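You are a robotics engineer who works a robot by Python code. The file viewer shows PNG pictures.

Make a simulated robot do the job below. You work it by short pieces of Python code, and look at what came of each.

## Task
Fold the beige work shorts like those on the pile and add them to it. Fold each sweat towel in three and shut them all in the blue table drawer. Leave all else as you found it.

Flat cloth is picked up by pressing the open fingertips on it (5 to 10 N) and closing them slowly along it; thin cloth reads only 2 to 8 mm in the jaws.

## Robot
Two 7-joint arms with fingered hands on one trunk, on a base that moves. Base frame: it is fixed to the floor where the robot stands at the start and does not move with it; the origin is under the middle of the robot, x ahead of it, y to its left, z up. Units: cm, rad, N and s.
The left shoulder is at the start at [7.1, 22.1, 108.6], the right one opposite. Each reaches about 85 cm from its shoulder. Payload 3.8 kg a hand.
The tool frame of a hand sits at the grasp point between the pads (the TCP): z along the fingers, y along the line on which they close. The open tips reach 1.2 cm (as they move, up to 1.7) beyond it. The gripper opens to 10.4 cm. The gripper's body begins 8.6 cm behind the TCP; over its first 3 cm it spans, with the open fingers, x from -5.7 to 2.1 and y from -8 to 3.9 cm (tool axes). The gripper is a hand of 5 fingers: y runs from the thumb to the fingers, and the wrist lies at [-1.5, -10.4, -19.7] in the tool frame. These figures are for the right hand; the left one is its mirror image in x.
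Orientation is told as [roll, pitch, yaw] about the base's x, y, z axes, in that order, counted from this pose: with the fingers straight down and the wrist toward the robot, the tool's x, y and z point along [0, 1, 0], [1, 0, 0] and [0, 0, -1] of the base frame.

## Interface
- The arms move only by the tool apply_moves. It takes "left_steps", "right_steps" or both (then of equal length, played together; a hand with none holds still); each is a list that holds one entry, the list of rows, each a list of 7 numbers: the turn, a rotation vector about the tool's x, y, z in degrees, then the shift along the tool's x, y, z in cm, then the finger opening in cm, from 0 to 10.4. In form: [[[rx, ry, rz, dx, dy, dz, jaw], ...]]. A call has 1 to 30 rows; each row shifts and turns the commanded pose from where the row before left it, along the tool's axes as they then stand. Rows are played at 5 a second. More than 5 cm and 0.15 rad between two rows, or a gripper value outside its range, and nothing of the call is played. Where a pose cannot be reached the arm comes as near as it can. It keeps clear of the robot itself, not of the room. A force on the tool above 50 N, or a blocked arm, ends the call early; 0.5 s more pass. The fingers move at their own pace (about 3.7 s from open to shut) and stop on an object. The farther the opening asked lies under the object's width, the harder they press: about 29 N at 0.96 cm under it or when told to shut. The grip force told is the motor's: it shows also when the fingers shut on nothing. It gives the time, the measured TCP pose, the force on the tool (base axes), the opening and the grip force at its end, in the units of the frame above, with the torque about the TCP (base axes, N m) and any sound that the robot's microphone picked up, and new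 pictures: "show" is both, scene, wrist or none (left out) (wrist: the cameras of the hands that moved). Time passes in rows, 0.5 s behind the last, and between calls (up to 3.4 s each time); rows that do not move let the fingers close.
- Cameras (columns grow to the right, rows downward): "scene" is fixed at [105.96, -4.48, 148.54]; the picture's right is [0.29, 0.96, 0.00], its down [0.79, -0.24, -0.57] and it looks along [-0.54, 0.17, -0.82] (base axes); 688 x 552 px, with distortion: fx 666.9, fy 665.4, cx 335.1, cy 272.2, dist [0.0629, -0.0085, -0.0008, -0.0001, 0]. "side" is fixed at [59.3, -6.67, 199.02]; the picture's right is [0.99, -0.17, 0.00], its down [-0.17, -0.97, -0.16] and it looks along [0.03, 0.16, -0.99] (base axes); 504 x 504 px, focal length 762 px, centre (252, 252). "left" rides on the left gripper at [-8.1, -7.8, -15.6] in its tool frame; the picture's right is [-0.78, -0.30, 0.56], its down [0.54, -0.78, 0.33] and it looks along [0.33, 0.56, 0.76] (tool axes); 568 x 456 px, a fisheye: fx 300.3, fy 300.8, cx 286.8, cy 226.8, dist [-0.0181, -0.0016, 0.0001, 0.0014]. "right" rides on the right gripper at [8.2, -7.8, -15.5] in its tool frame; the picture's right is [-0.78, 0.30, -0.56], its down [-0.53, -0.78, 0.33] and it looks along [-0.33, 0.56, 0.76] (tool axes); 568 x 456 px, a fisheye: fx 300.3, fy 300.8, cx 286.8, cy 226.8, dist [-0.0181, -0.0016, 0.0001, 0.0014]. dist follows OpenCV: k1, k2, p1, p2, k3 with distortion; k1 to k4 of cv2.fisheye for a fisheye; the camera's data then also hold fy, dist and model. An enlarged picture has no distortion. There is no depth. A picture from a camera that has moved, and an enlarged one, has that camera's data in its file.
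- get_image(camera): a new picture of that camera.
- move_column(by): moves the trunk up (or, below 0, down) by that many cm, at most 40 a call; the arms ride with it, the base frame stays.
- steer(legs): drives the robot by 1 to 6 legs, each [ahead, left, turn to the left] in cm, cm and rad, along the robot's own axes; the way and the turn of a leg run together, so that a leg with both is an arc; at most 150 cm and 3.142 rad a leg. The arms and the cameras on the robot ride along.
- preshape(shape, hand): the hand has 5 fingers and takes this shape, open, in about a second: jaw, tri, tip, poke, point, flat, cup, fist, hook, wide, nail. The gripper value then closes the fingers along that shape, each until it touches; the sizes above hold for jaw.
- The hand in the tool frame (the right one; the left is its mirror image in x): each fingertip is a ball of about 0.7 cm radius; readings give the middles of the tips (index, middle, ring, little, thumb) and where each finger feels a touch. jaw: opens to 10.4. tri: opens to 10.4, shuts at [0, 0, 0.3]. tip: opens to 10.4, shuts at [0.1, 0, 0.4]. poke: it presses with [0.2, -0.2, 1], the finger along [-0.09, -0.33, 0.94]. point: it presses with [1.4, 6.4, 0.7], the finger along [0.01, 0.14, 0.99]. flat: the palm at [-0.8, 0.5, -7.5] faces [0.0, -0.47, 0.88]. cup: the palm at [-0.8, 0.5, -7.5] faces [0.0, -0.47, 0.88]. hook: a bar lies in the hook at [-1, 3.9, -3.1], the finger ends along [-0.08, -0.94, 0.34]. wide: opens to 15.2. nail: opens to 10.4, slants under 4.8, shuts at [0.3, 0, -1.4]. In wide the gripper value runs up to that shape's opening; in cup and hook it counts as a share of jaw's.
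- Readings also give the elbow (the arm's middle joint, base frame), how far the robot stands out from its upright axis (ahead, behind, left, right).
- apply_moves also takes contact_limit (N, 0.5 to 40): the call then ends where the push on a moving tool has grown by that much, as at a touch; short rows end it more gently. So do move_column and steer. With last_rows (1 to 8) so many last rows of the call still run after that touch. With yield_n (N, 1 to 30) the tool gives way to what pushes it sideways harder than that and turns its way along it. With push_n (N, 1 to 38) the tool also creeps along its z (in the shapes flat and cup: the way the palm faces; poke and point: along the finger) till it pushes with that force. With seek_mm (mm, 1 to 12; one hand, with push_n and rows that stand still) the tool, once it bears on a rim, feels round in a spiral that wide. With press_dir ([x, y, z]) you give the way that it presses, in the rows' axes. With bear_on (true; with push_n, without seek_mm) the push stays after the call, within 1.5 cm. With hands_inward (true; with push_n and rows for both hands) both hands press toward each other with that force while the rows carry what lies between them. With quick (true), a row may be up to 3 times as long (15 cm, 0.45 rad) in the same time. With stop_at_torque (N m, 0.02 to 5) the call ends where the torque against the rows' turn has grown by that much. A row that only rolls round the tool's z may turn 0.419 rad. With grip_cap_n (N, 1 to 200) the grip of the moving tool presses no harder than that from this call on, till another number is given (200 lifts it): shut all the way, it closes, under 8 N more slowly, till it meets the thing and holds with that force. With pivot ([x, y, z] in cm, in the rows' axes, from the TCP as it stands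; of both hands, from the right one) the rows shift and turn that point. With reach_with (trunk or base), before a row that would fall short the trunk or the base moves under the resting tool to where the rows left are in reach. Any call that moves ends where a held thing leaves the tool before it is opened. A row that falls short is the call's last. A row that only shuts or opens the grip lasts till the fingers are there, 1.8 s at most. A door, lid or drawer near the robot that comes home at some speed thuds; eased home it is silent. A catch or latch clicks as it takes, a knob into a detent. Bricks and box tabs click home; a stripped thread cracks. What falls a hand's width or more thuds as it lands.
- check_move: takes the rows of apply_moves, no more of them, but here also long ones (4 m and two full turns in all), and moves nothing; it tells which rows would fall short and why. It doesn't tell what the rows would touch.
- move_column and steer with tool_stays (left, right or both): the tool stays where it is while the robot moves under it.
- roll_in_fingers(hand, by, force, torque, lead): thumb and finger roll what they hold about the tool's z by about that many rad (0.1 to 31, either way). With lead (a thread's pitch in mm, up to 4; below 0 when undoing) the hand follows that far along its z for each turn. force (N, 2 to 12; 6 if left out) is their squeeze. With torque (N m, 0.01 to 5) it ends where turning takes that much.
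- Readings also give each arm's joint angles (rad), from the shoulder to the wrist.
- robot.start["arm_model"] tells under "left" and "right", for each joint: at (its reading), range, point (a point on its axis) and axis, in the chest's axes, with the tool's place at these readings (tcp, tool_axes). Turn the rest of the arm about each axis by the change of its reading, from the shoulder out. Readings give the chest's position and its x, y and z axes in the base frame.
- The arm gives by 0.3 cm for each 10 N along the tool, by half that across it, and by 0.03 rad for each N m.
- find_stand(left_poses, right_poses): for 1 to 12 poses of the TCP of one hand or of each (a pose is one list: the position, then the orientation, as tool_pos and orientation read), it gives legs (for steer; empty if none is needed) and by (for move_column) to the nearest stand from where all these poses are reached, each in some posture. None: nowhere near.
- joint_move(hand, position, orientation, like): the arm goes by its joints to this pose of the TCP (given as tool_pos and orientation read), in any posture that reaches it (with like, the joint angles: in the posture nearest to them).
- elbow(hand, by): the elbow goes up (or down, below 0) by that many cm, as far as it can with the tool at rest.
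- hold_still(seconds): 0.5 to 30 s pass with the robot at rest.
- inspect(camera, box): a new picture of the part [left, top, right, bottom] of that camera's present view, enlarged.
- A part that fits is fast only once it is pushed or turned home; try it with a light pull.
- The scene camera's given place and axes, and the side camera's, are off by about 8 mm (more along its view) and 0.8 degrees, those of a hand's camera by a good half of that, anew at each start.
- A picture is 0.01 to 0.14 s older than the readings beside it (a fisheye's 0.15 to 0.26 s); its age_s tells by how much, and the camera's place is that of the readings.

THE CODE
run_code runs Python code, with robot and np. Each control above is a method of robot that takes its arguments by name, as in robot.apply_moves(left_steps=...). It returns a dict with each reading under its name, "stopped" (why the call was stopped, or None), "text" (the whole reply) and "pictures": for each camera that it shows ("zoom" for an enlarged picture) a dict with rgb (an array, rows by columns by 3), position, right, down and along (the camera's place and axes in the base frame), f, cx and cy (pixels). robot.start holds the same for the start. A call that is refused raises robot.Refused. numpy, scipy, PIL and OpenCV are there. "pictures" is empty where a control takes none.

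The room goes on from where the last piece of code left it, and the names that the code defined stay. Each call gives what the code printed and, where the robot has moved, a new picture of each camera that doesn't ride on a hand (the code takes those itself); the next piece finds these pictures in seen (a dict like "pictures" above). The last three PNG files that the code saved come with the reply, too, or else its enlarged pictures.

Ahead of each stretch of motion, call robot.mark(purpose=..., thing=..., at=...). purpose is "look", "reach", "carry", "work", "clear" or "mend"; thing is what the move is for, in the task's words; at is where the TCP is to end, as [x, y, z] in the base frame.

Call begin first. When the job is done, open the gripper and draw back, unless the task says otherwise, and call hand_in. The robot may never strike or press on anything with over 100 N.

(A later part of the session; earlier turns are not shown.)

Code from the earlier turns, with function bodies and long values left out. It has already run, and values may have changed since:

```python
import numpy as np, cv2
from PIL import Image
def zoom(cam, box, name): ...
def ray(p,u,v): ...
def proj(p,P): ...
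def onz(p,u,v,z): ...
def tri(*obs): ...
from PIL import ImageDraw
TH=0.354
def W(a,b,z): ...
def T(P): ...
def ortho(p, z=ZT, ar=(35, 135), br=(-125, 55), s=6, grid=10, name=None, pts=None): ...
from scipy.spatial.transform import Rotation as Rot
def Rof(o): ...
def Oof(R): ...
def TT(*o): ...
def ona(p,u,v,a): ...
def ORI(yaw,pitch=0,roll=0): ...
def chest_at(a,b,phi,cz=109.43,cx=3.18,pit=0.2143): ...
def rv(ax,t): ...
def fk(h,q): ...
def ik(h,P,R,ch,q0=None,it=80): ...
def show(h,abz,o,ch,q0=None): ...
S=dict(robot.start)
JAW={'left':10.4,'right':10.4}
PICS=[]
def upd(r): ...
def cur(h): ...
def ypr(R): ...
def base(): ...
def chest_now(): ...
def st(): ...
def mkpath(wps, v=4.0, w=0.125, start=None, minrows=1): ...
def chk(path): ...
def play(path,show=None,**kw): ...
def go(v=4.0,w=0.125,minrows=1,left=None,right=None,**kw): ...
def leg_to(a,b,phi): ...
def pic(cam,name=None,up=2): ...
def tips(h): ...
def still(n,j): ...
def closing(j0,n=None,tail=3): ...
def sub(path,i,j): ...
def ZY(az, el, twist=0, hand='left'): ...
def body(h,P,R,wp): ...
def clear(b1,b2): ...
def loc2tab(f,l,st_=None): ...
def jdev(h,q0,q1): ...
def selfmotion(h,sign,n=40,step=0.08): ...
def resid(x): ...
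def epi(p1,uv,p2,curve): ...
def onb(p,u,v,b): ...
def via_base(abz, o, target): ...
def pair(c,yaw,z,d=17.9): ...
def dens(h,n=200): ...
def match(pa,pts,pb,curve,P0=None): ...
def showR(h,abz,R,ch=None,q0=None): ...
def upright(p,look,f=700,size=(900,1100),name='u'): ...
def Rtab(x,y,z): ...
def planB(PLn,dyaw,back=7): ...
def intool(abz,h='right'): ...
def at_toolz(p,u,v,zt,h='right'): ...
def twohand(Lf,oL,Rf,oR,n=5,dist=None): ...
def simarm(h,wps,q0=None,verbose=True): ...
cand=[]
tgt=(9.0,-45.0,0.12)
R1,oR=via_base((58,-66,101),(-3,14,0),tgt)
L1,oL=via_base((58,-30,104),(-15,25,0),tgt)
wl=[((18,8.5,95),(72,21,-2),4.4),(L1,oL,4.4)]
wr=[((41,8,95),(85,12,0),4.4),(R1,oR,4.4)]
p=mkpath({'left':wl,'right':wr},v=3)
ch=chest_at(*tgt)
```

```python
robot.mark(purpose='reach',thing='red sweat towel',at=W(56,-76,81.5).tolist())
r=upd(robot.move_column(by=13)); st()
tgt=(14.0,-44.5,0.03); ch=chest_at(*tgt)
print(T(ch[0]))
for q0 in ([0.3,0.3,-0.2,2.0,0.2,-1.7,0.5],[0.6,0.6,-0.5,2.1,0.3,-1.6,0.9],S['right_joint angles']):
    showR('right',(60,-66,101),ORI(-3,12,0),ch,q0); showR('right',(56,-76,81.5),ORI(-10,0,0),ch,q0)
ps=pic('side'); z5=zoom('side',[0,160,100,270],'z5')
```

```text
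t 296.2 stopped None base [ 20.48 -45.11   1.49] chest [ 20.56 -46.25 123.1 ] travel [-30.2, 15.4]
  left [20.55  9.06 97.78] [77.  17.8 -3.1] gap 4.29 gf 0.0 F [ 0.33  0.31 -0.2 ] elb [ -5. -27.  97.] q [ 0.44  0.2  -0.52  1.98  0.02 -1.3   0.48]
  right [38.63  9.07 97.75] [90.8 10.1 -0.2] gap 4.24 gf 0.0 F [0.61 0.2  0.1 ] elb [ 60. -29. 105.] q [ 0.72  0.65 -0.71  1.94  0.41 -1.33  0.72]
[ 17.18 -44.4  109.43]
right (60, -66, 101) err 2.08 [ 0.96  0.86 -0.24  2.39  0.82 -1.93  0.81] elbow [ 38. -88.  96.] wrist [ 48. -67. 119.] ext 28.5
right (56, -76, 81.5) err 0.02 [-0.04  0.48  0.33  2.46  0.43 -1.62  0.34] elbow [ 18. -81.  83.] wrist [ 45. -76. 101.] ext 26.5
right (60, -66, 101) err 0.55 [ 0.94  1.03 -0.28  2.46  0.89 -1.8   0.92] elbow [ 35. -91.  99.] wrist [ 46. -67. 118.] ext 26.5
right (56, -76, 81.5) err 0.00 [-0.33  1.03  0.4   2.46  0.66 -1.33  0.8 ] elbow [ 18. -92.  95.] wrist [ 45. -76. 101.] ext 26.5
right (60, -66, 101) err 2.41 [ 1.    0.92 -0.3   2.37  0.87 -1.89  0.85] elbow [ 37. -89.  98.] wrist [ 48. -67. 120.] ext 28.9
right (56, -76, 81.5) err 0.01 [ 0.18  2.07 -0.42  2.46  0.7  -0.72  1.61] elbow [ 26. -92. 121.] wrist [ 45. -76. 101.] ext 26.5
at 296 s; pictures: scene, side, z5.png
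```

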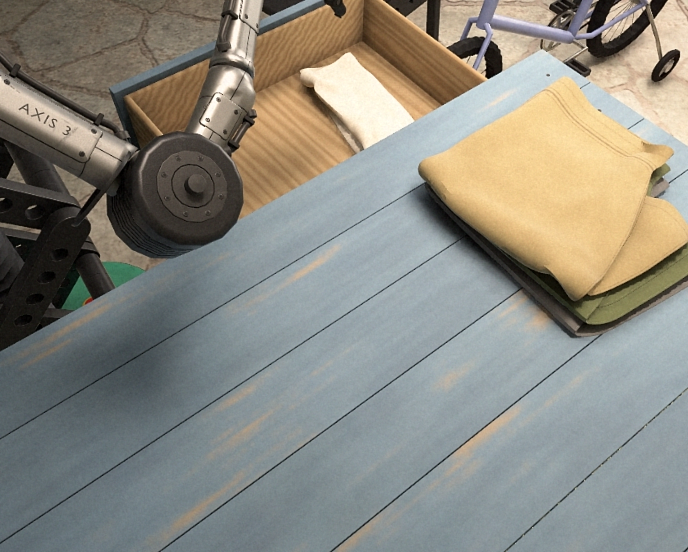

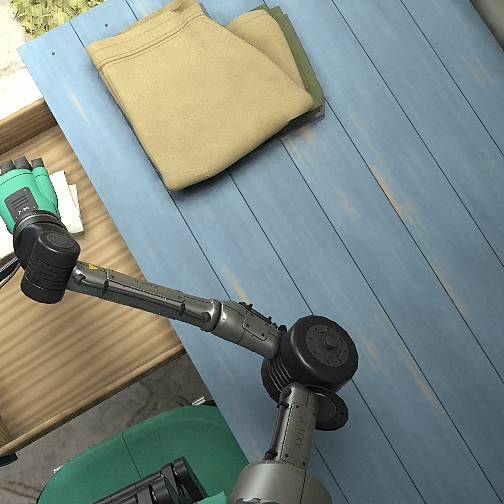

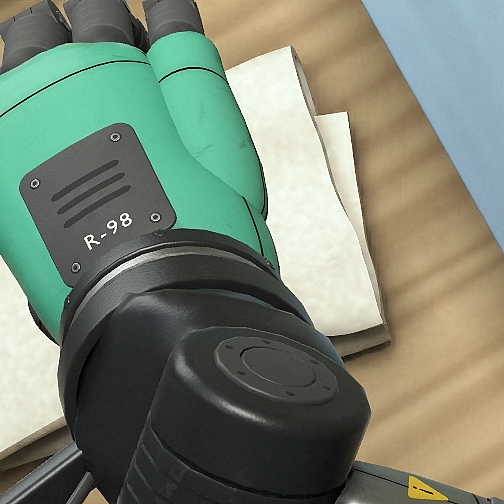

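```python
def chest_at(a,b,phi):
    c_,Rc_=chest_now(); x,y,hd=S['robot x, y, heading']
    Rz=Rot.from_euler('z',TH+phi-hd).as_matrix()
    return W(a,b,0)+Rz@(c_-np.array([x,y,0])), Rz@Rc_
tgt=(14.0,-44.5,0.03); ch=chest_at(*tgt); print(T(ch[0]))
for q0 in ([0.3,0.3,-0.2,2.0,0.2,-1.7,0.5],[0.6,0.6,-0.5,2.1,0.3,-1.6,0.9],S['right_joint angles']):
    q=showR('right',(60,-66,101),ORI(-3,12,0),ch,q0); showR('right',(56,-76,81.5),ORI(-10,0,0),ch,q)
R1,oR=via_base((60,-64,101),(-3,14,0),tgt); L1,oL=via_base((62,-28,108),(-15,28,0),tgt)
print(np.round(R1,1),np.round(oR,1),np.round(L1,1),np.round(oL,1))
wl=[(L1,oL,4.4)]; wr=[(R1,oR,4.4)]
p=mkpath({'left':wl,'right':wr},v=2.5); print(chk(p)[1][:40]); simarm('right',wr); simarm('left',wl)
```

```text
[ 12.88 -44.71 123.1 ]
right (60, -66, 101) err 0.01 [ 0.16  0.44 -0.08  2.39  0.19 -1.59  0.43] elbow [ 24. -79.  97.] wrist [ 46. -67. 118.] ext 28.4
right (56, -76, 81.5) err 0.01 [-0.24  0.46  0.1   2.09  0.25 -1.17  0.37] elbow [ 13. -80.  97.] wrist [ 45. -76. 101.] ext 36.4
right (60, -66, 101) err 0.01 [ 0.28  0.91 -0.29  2.39  0.42 -1.46  0.84] elbow [ 25. -89. 105.] wrist [ 46. -67. 118.] ext 28.5
right (56, -76, 81.5) err 0.03 [-0.21  1.   -0.18  2.09  0.36 -1.02  0.9 ] elbow [ 17. -91. 106.] wrist [ 45. -76. 101.] ext 36.4
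right (60, -66, 101) err 0.00 [ 0.39  1.08 -0.42  2.39  0.48 -1.39  0.99] elbow [ 26. -92. 110.] wrist [ 46. -67. 118.] ext 28.5
right (56, -76, 81.5) err 0.00 [-0.06  1.22 -0.43  2.09  0.37 -0.94  1.13] elbow [ 20. -94. 111.] wrist [ 45. -76. 101.] ext 36.4
[ 45.   -1.6 101. ] [80.5 14.   0. ] [  9.5   4.4 108. ] [68.5 28.   0. ]
every row is in reach
left fingertips at
right [ 45.   -1.6 101. ] err 0.00 [ 0.42  1.01 -0.49  2.41  0.38 -1.43  1.01] elbow [ 67.5 -37.6 108.1] wrist [ 44.1 -16.5 117.6]
left [  9.5   4.4 108. ] err 0.00 [ 0.29  0.51 -0.16  2.39  0.43 -1.29  0.29] elbow [-14.3 -31.   98.4] wrist [  1.3 -12.2 120.5]
at 296 s; pictures: scene, side
```

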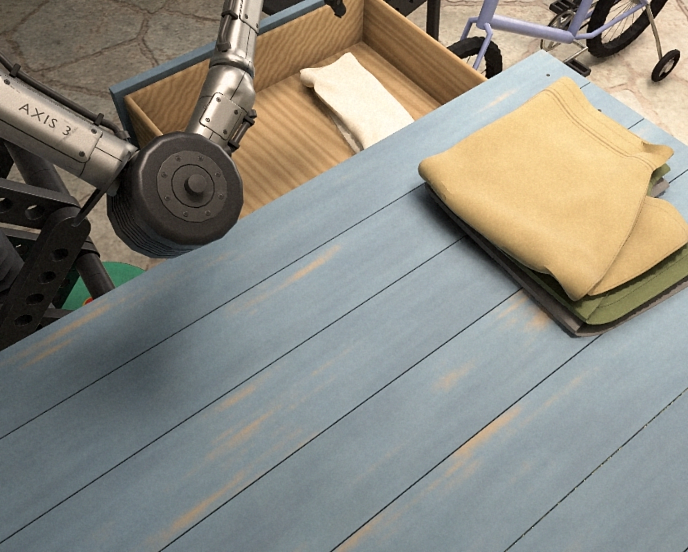

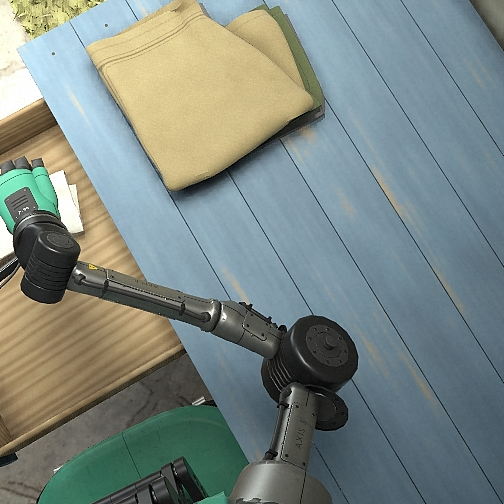

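```python
r=upd(robot.elbow(hand='right',by=-8)); print(T(S['right_elbow']),S['right_joint angles'])
r=upd(robot.steer(legs=[leg_to(*tgt)])); st()
wr=[((57,-68,97),(-20,6,0),4.4)]
wl=[((69,-34,106),(-15,25,0),4.4)]
p=mkpath({'right':wr,'left':wl},v=2.5); print(chk(p)[1][:40]); simarm('right',wr); simarm('left',wl)
pr=pic('right','right')
```

```text
[ 48.44 -30.8   97.2 ] [0.456, 0.183, -0.279, 1.936, 0.11, -1.454, 0.251]
t 301.4 stopped None base [ 1.424e+01 -4.426e+01  4.000e-02] chest [ 13.   -44.62 123.08] travel [-30.2, 15.4]
  left [ 67.97 -38.49  98.  ] [-6.6 17.9 -3. ] gap 4.35 gf 0.0 F [ 0.67 -0.78  0.  ] elb [ 29. -18.  97.] q [ 0.44  0.2  -0.52  1.98  0.02 -1.3   0.48]
  right [ 69.95 -56.42  97.91] [ 7.3 10.  -0.2] gap 4.24 gf 0.1 F [ 0.12 -0.26 -0.1 ] elb [ 31. -71.  97.] q [ 0.46  0.18 -0.28  1.94  0.11 -1.45  0.25]
every row is in reach
left fingertips at
right [ 57 -68  97] err 0.00 [ 0.07  0.27 -0.09  2.4  -0.11 -1.72  0.52] elbow [ 20.9 -74.1  94.6] wrist [ 44.8 -65.2 115.5]
left [ 69 -34 106] err 0.00 [ 0.52  0.33 -0.38  2.08  0.27 -1.29  0.3 ] elbow [ 30.8 -13.6  98.9] wrist [ 52.2 -28.  119.5]
at 301 s; pictures: scene, side, right.png
```

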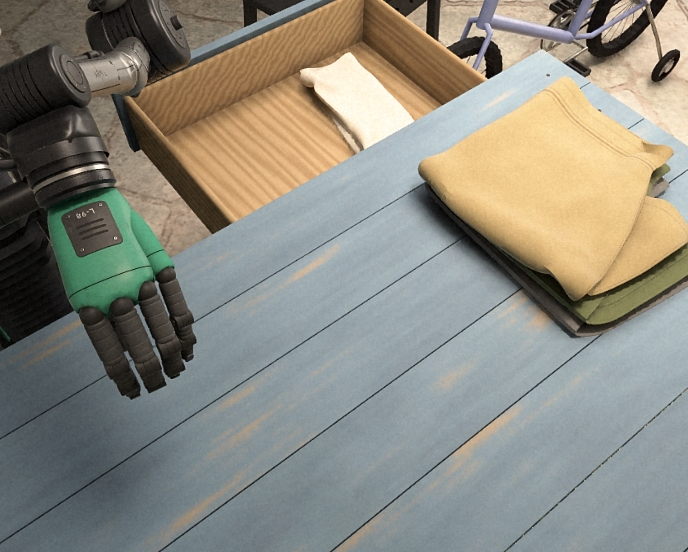

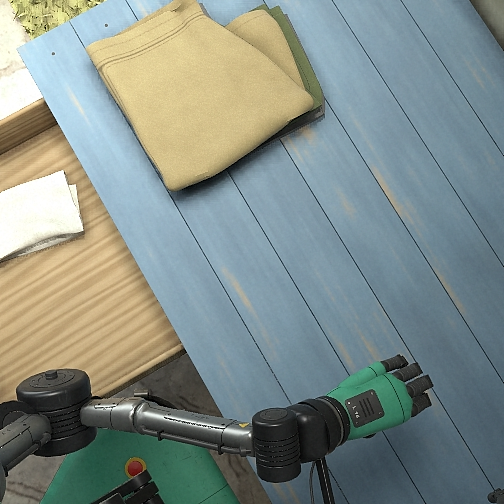

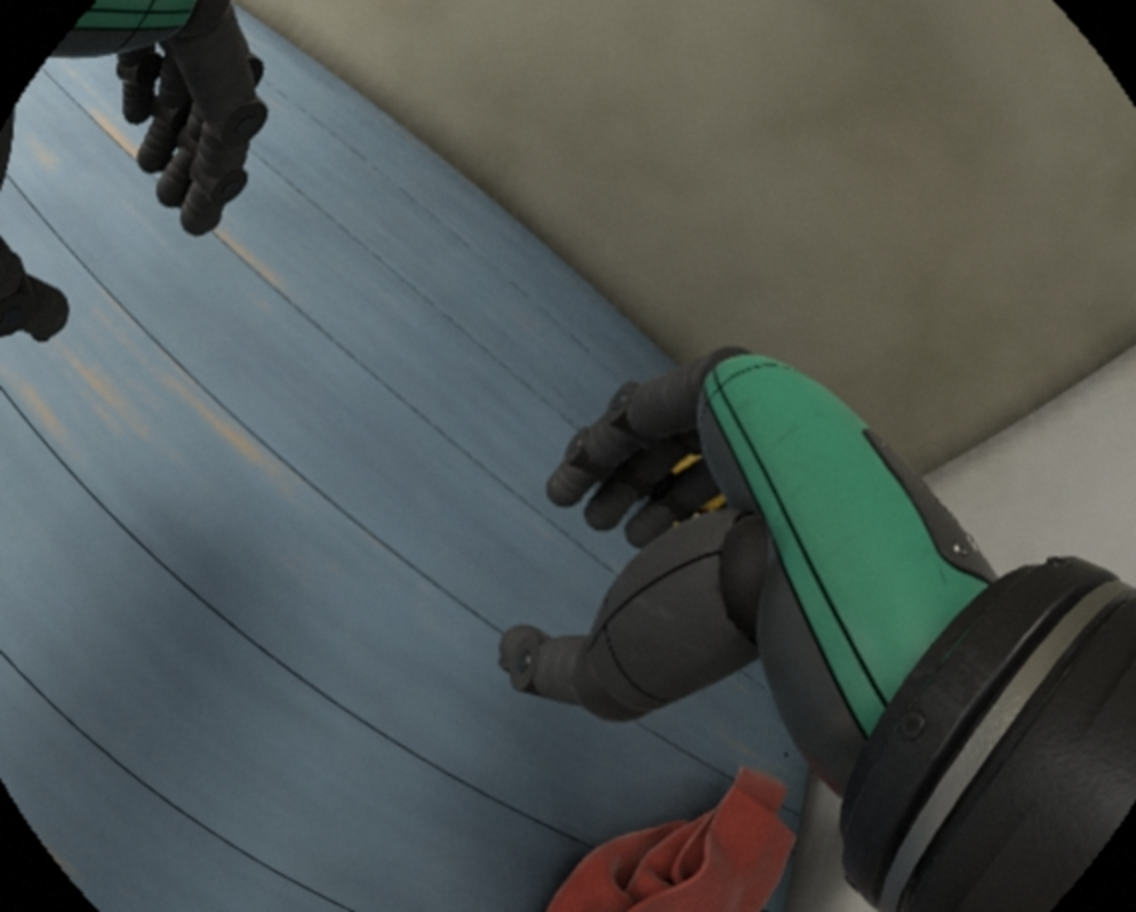

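```python
wr=[((60,-66,96),(-8,5,0),4.4),((56,-74,90.5),(-12,2,0),4.4)]
p=mkpath({'right':wr},v=2.0); n,t=chk(p); print(n,t[:40])
k=n*6//10
r=play(sub(p,0,k)); pa=pic('right','ra')
r=play(sub(p,k,n)); st(); pb=pic('right','rb')
Image.fromarray(np.hstack([ortho(x,80.6,(44,80),(-95,-62),s=16,grid=5) for x in (pa,pb)])).save('o.png')
```

```text
13 every row is in reach
right fingertips a
t 304.8 stopped None base [ 1.425e+01 -4.426e+01  4.000e-02] chest [ 13.02 -44.64 123.05] travel [-30.2, 15.4]
  left [ 67.98 -38.44  97.99] [-6.6 17.9 -3.1] gap 4.35 gf 0.0 F [ 0.48 -0.71 -0.4 ] elb [ 29. -18.  97.] q [ 0.44  0.2  -0.52  1.98  0.02 -1.31  0.48]
  right [ 56.02 -73.95  90.47] [-12.    2.2   0.3] gap 4.24 gf 0.0 F [ 0.34 -0.23  0.  ] elb [ 15. -77.  96.] q [-0.14  0.36  0.15  2.31  0.2  -1.45  0.34]
at 305 s; pictures: scene, side, ra.png, rb.png, o.png
```

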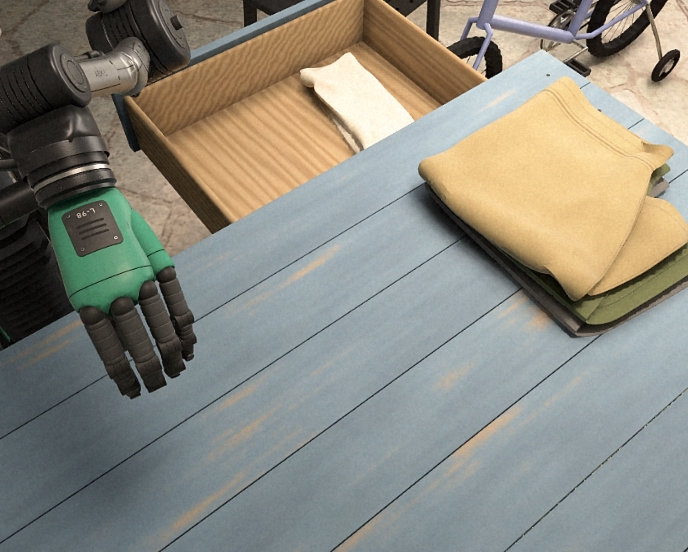

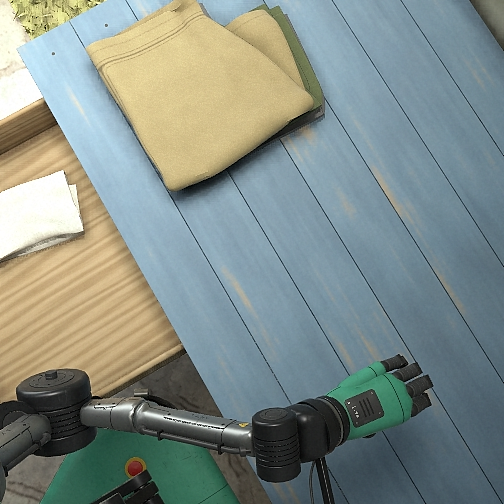

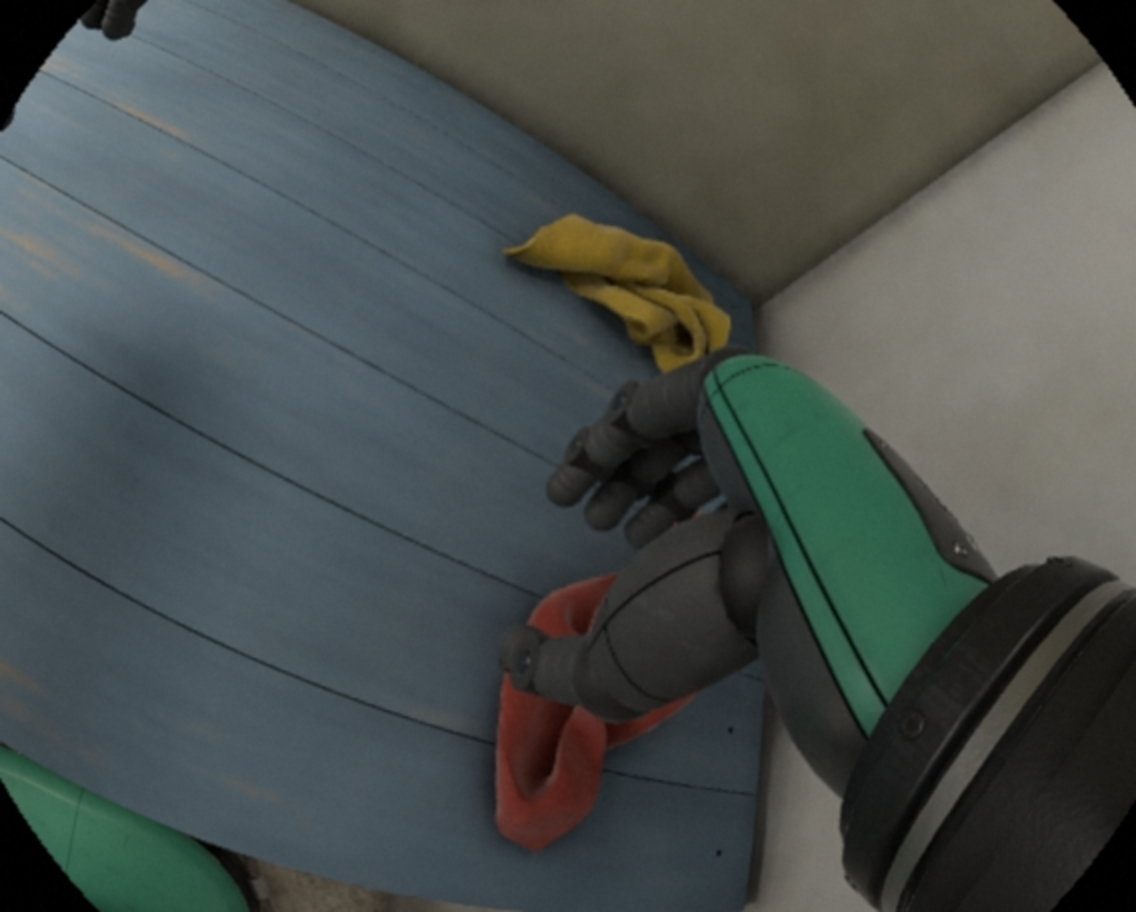

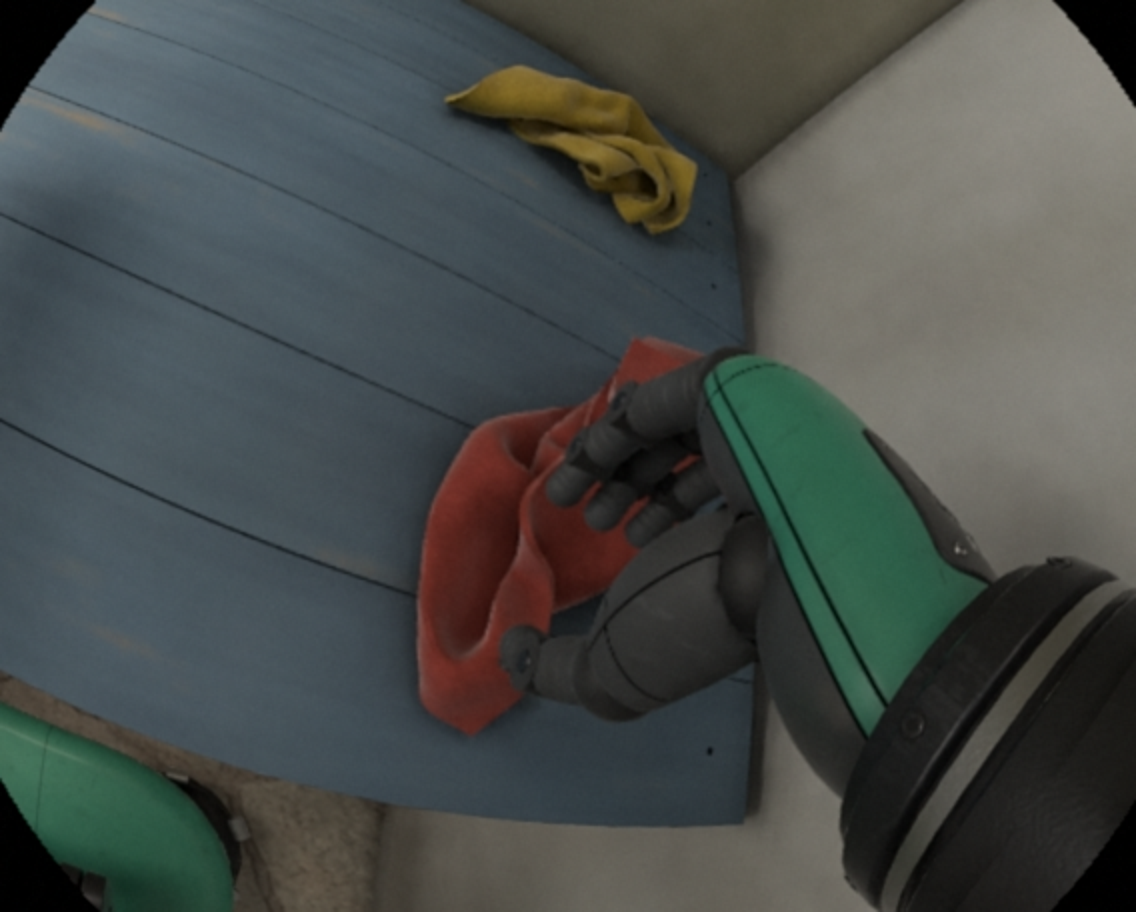

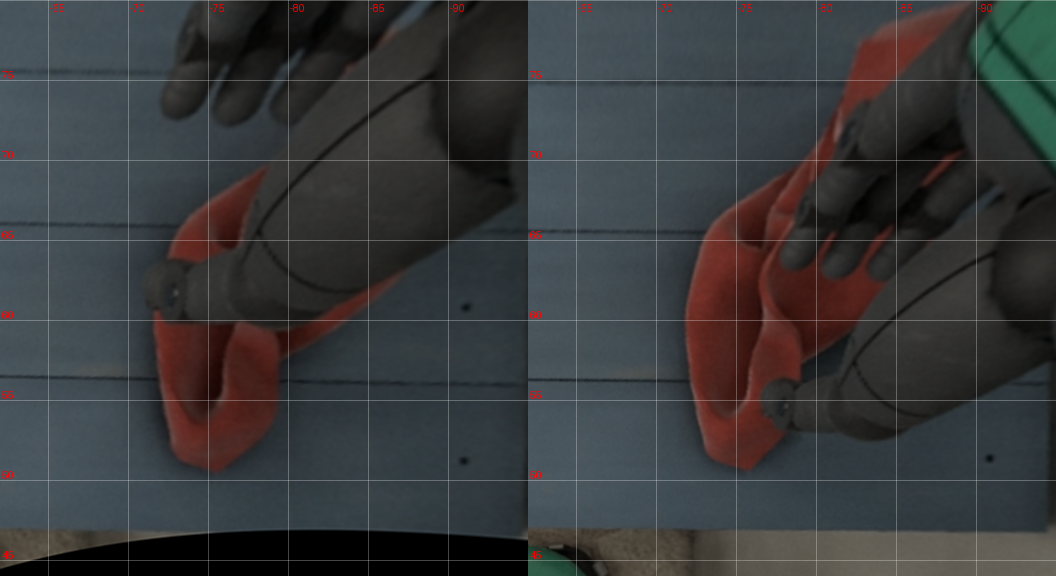

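```python
z1=zoom('right',[190,190,340,390],'z1'); z2=zoom('right',[195,295,285,380],'z2')
def enh(z,name,g=0.6,up=2):
    im=z['rgb'].astype(float)/255; im=(im/np.percentile(im,99.5)).clip(0,1)**g
    I=Image.fromarray((im*255).astype(np.uint8)); I.resize((I.width*up,I.height*up),Image.BICUBIC).save(name+'.png')
enh(z1,'z1',0.9); enh(z2,'z2',0.9)
ua=upright(pa,(56,-76,81.5),f=2000,size=(900,900),name='ua'); enh(ua,'ua',0.9,1)
for u,v in [((535,852),(470,735)),((500,830),(422,700)),((532,797),(455,657)),((606,750),(553,600))]:
    print(TT((pa,u[0]/2,u[1]/2),(pb,v[0]/2,v[1]/2)))
```

```text
(array([ 50.52, -75.73,  80.5 ]), [0.1, 0.1])
(array([ 51.57, -73.08,  80.86]), [0.13, 0.13])
(array([ 53.63, -73.68,  82.43]), [0.01, 0.01])
(array([ 57.03, -77.42,  83.39]), [0.01, 0.01])
at 305 s; pictures: z1.png, z2.png, ua.png
```

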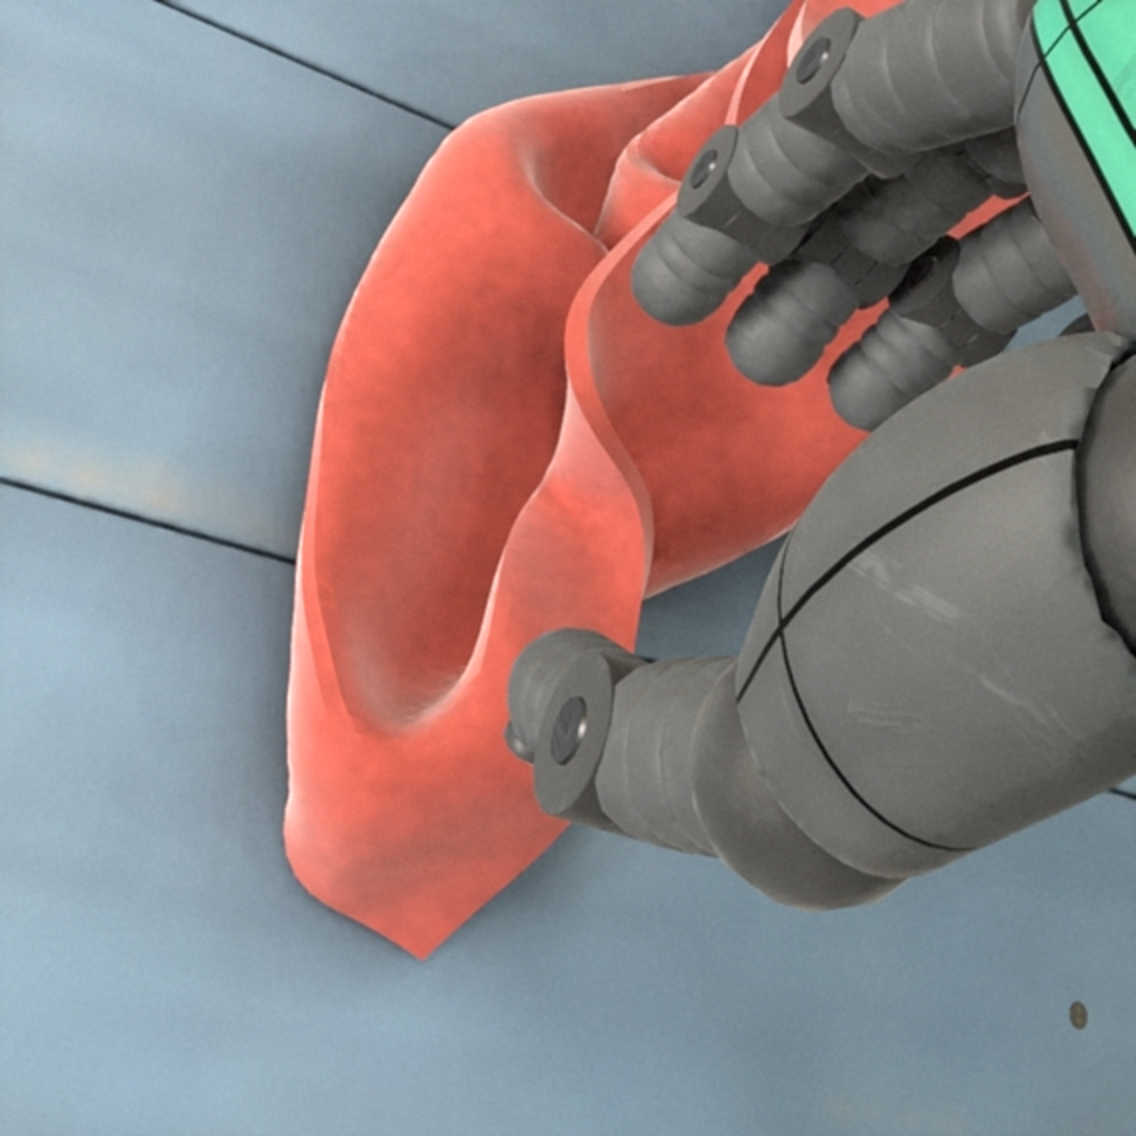

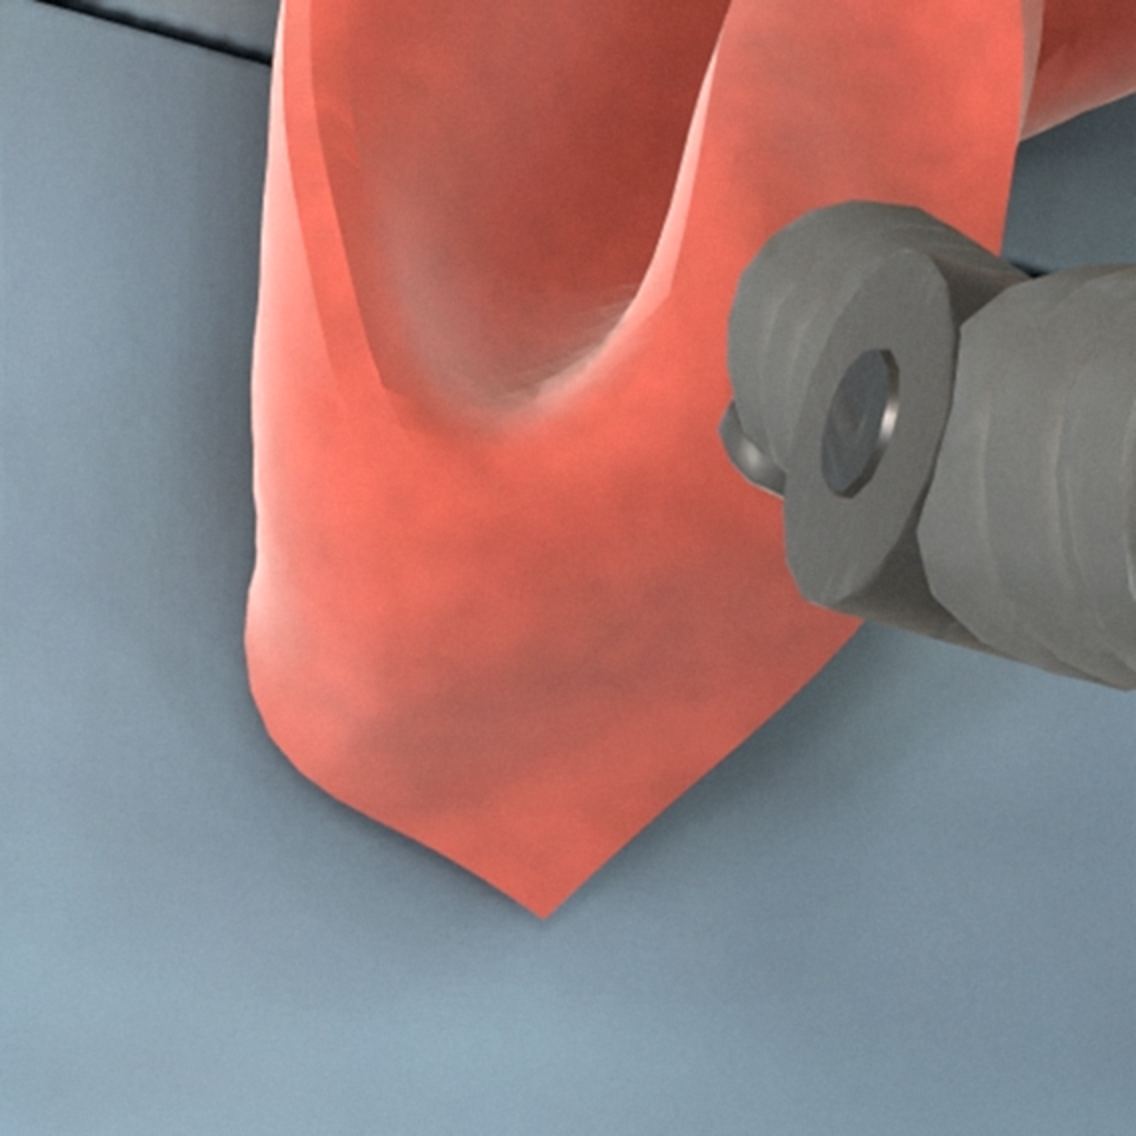

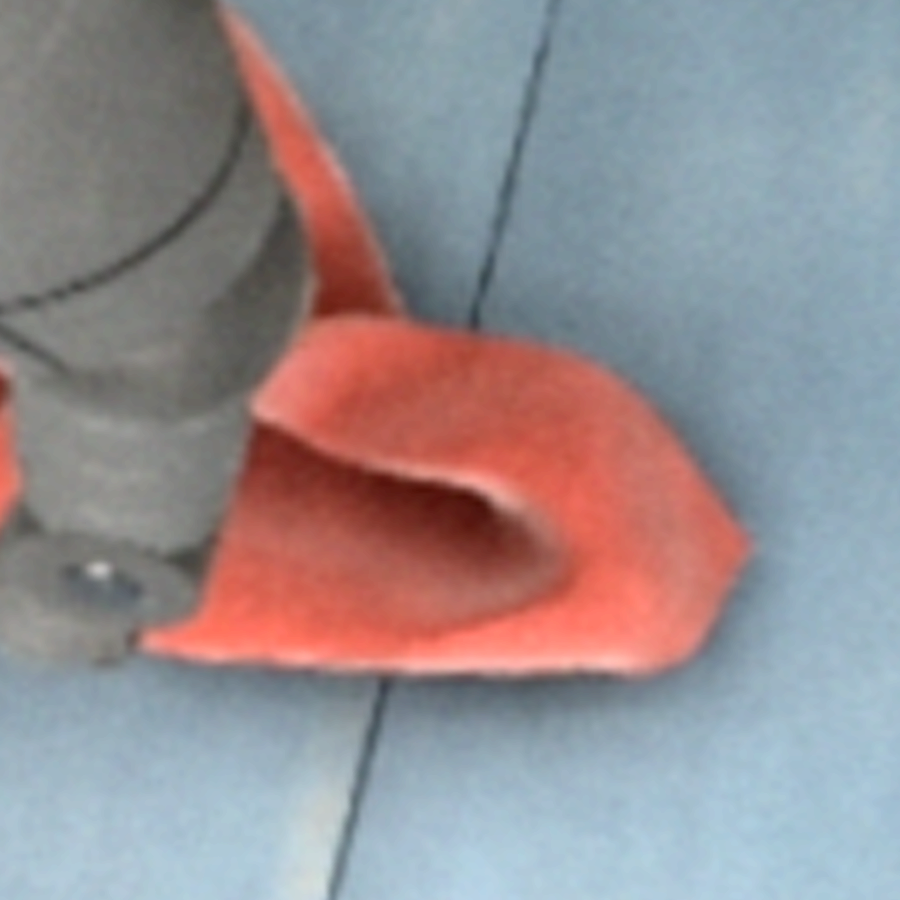

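```python
wr=[((53.6,-74.7,86.5),(15,1,0),3.5),((53.1,-74.8,84.6),(22,0,0),3.4)]
p=mkpath({'right':wr},v=[1.2,0.8],w=0.1); n,t=chk(p); print(n,t[:40]); simarm('right',wr)
r=play(p); st(); print(np.round(tips('right'),1))
pc=pic('right'); z1=zoom('right',[200,210,350,370],'z1'); enh(z1,'z1',0.9)
print(TT((pb,470/2,735/2),(pa,535/2,852/2)))
```

```text
8 every row is in reach
right fingertips a
right [ 53.6 -74.7  86.5] err 0.01 [-0.32  0.52  0.27  2.21  0.68 -1.21 -0.11] elbow [ 11.6 -82.1  98.6] wrist [ 43.6 -78.9 106. ]
right [ 53.1 -74.8  84.6] err 0.00 [-0.33  0.56  0.26  2.15  0.79 -1.17 -0.25] elbow [ 11.6 -83.1  99.3] wrist [ 44.  -80.1 104.3]
t 306.8 stopped None base [ 1.425e+01 -4.426e+01  4.000e-02] chest [ 13.03 -44.62 123.05] travel [-30.2, 15.4]
  left [ 68.   -38.41  98.01] [-6.6 17.9 -3.1] gap 4.35 gf 0.0 F [ 0.65 -0.56 -0.3 ] elb [ 29. -18.  97.] q [ 0.44  0.2  -0.52  1.98  0.02 -1.31  0.48]
  right [ 53.15 -74.79  84.58] [22.2 -0.3  0. ] gap 3.4 gf 0.1 F [ 0.37 -0.45  0.  ] elb [ 12. -83.  99.] q [-0.32  0.55  0.26  2.15  0.78 -1.19 -0.27]
[[ 55.2 -73.3  84.1]
 [ 55.8 -74.9  84.2]
 [ 56.4 -76.4  84.6]
 [ 57.3 -77.8  85.8]
 [ 50.8 -75.8  84.2]]
(array([ 50.52, -75.73,  80.5 ]), [0.1, 0.1])
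at 307 s; pictures: scene, side, z1.png
```

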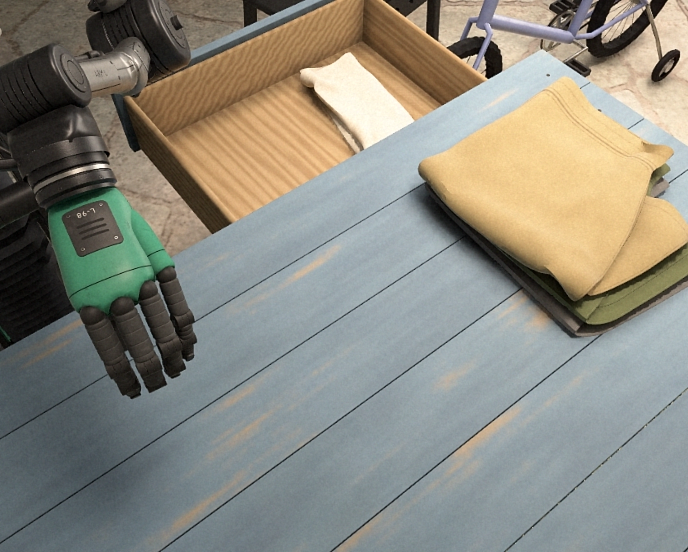

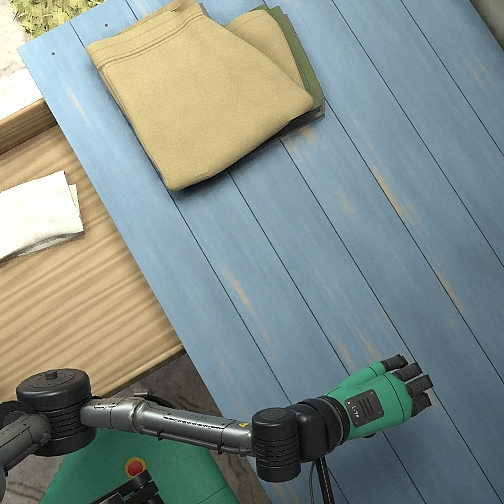

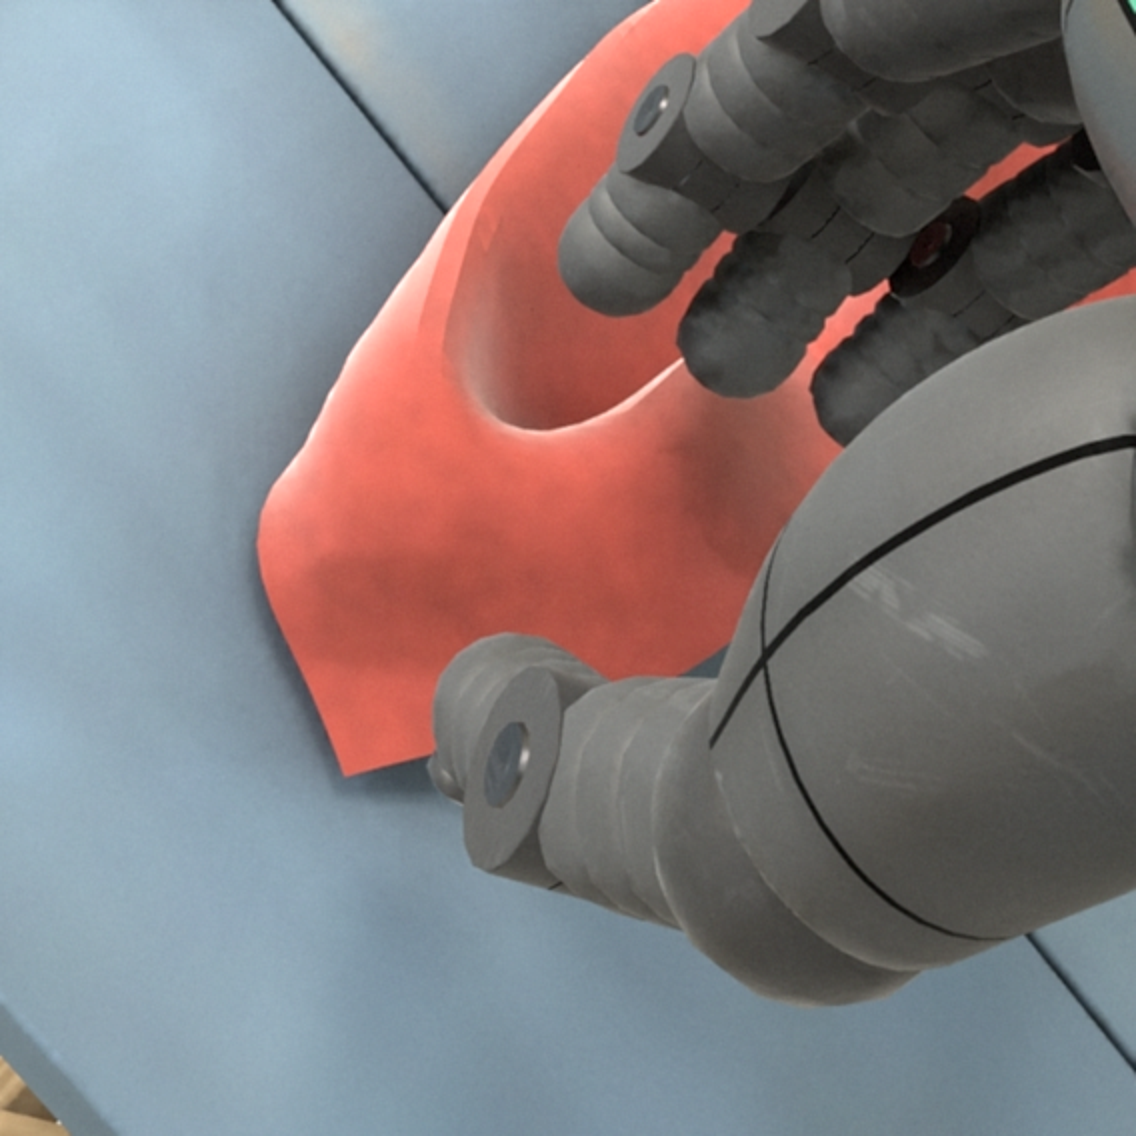

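```python
tp=tips('right'); act={0:(620,255),1:(745,335),4:(500,695)}
off=np.mean([np.array(act[i])-proj(z1,W(*tp[i]))*2 for i in act],axis=0); print(off,[np.array(act[i])-proj(z1,W(*tp[i]))*2 for i in act])
I=Image.open('z1.png'); D=ImageDraw.Draw(I)
for t_ in tp:
    for z_,col in ((82.5,(255,255,0)),(80.6,(0,255,0))):
        u=proj(z1,W(t_[0],t_[1],z_))*2+off; D.ellipse([u[0]-8,u[1]-8,u[0]+8,u[1]+8],outline=col,width=3)
I.save('z1.png')
print('tip',onz(z1,(345-off[0])/2,(776-off[1])/2,80.5),'ridge',onz(z1,(510-off[0])/2,(430-off[1])/2,82.4))
```

```text
[-50.81260365   2.15810117] [array([-43.89688297,  17.37318874]), array([-44.71513701,   9.69853264]), array([-63.82579099, -20.59741787])]
tip [ 73.95329756 -53.78244133  80.5       ] ridge [ 76.24774719 -51.03333876  82.4       ]
at 307 s; pictures: z1.png
```

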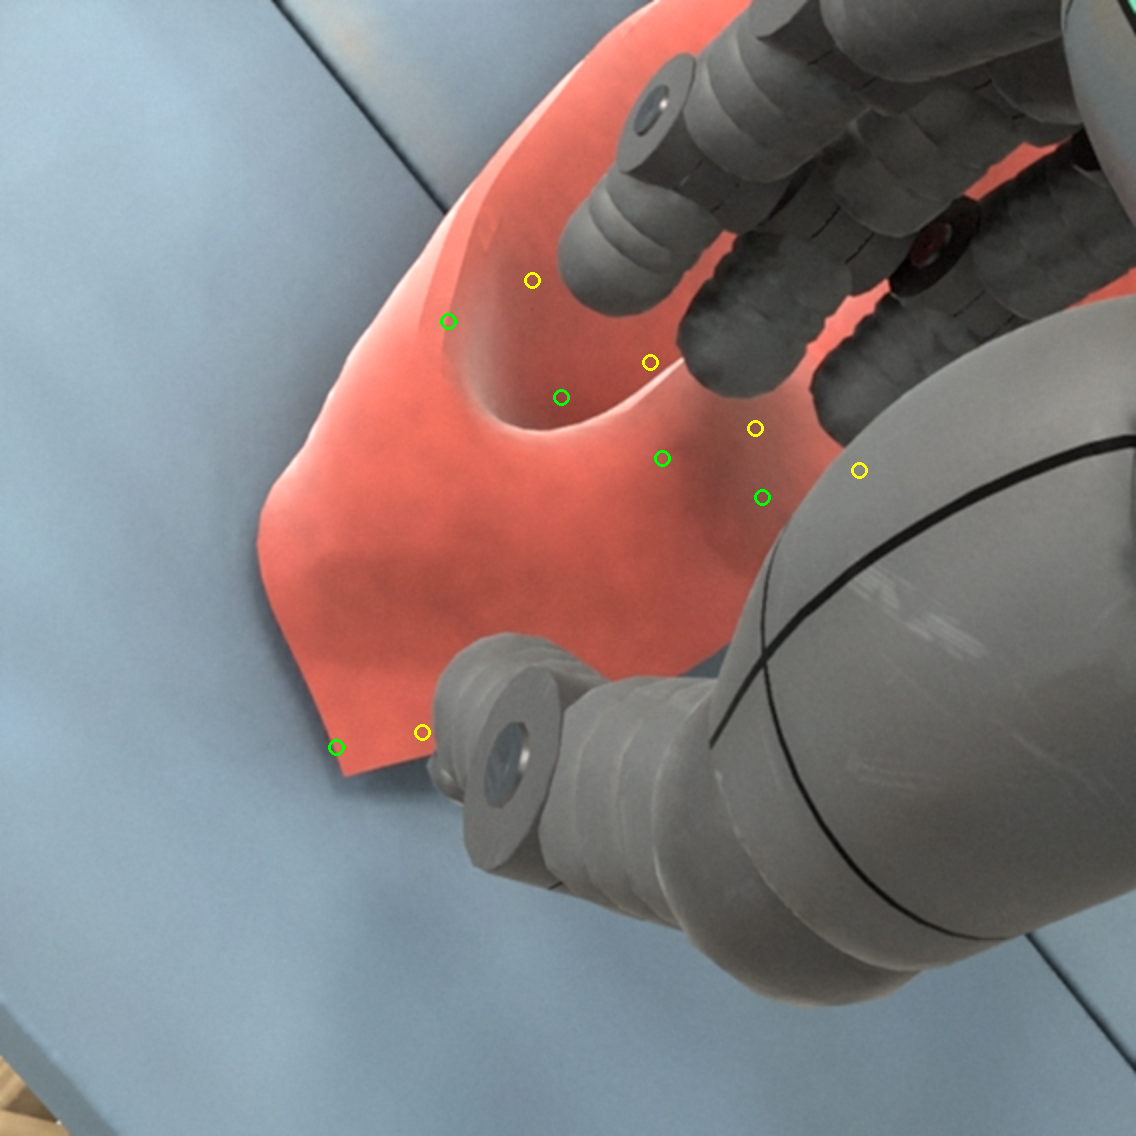

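```python
p=mkpath({'right':[((53.75,-74.9,83.4),None,3.4),((53.8,-74.9,82.1),None,3.4)]},v=0.6)
r=play(p,contact_limit=5); print(T(cur('right')[0]),T(S['right_ft_force']))
rows=still(3,3.4)+closing(3.4,8,3)
r=upd(robot.apply_moves(right_steps=[rows],push_n=5,grip_cap_n=16)); JAW['right']=0; st(); print(S['right_fingertips'],S.get('right_touch'))
z1=zoom('right',[200,210,350,370],'z1'); enh(z1,'z1',0.9)
```

```text
[ 53.76 -74.98  82.12] [0.4  0.49 1.6 ]
t 313.3 stopped None base [ 1.425e+01 -4.426e+01  4.000e-02] chest [ 13.   -44.58 123.06] travel [-30.2, 15.4]
  left [ 67.98 -38.39  98.02] [-6.6 17.9 -3.1] gap 4.35 gf 0.0 F [ 0.89 -0.76 -0.3 ] elb [ 29. -18.  97.] q [ 0.44  0.2  -0.52  1.98  0.02 -1.31  0.48]
  right [ 53.8  -74.95  81.8 ] [22.1  0.  -0.1] gap 1.11 gf 15.7 F [1.63 0.36 5.1 ] elb [ 12. -82.  99.] q [-0.31  0.53  0.22  2.07  0.77 -1.11 -0.3 ]
[[0.65, 1.33, 0.45], [-1.01, 1.25, 0.27], [-2.71, 0.89, -0.01], [-4.3, 1.16, -1.18], [0.15, -0.55, 0.18]] [None, [-1.13, 3.69, -1.24], None, None, None]
at 313 s; pictures: scene, side, z1.png
```

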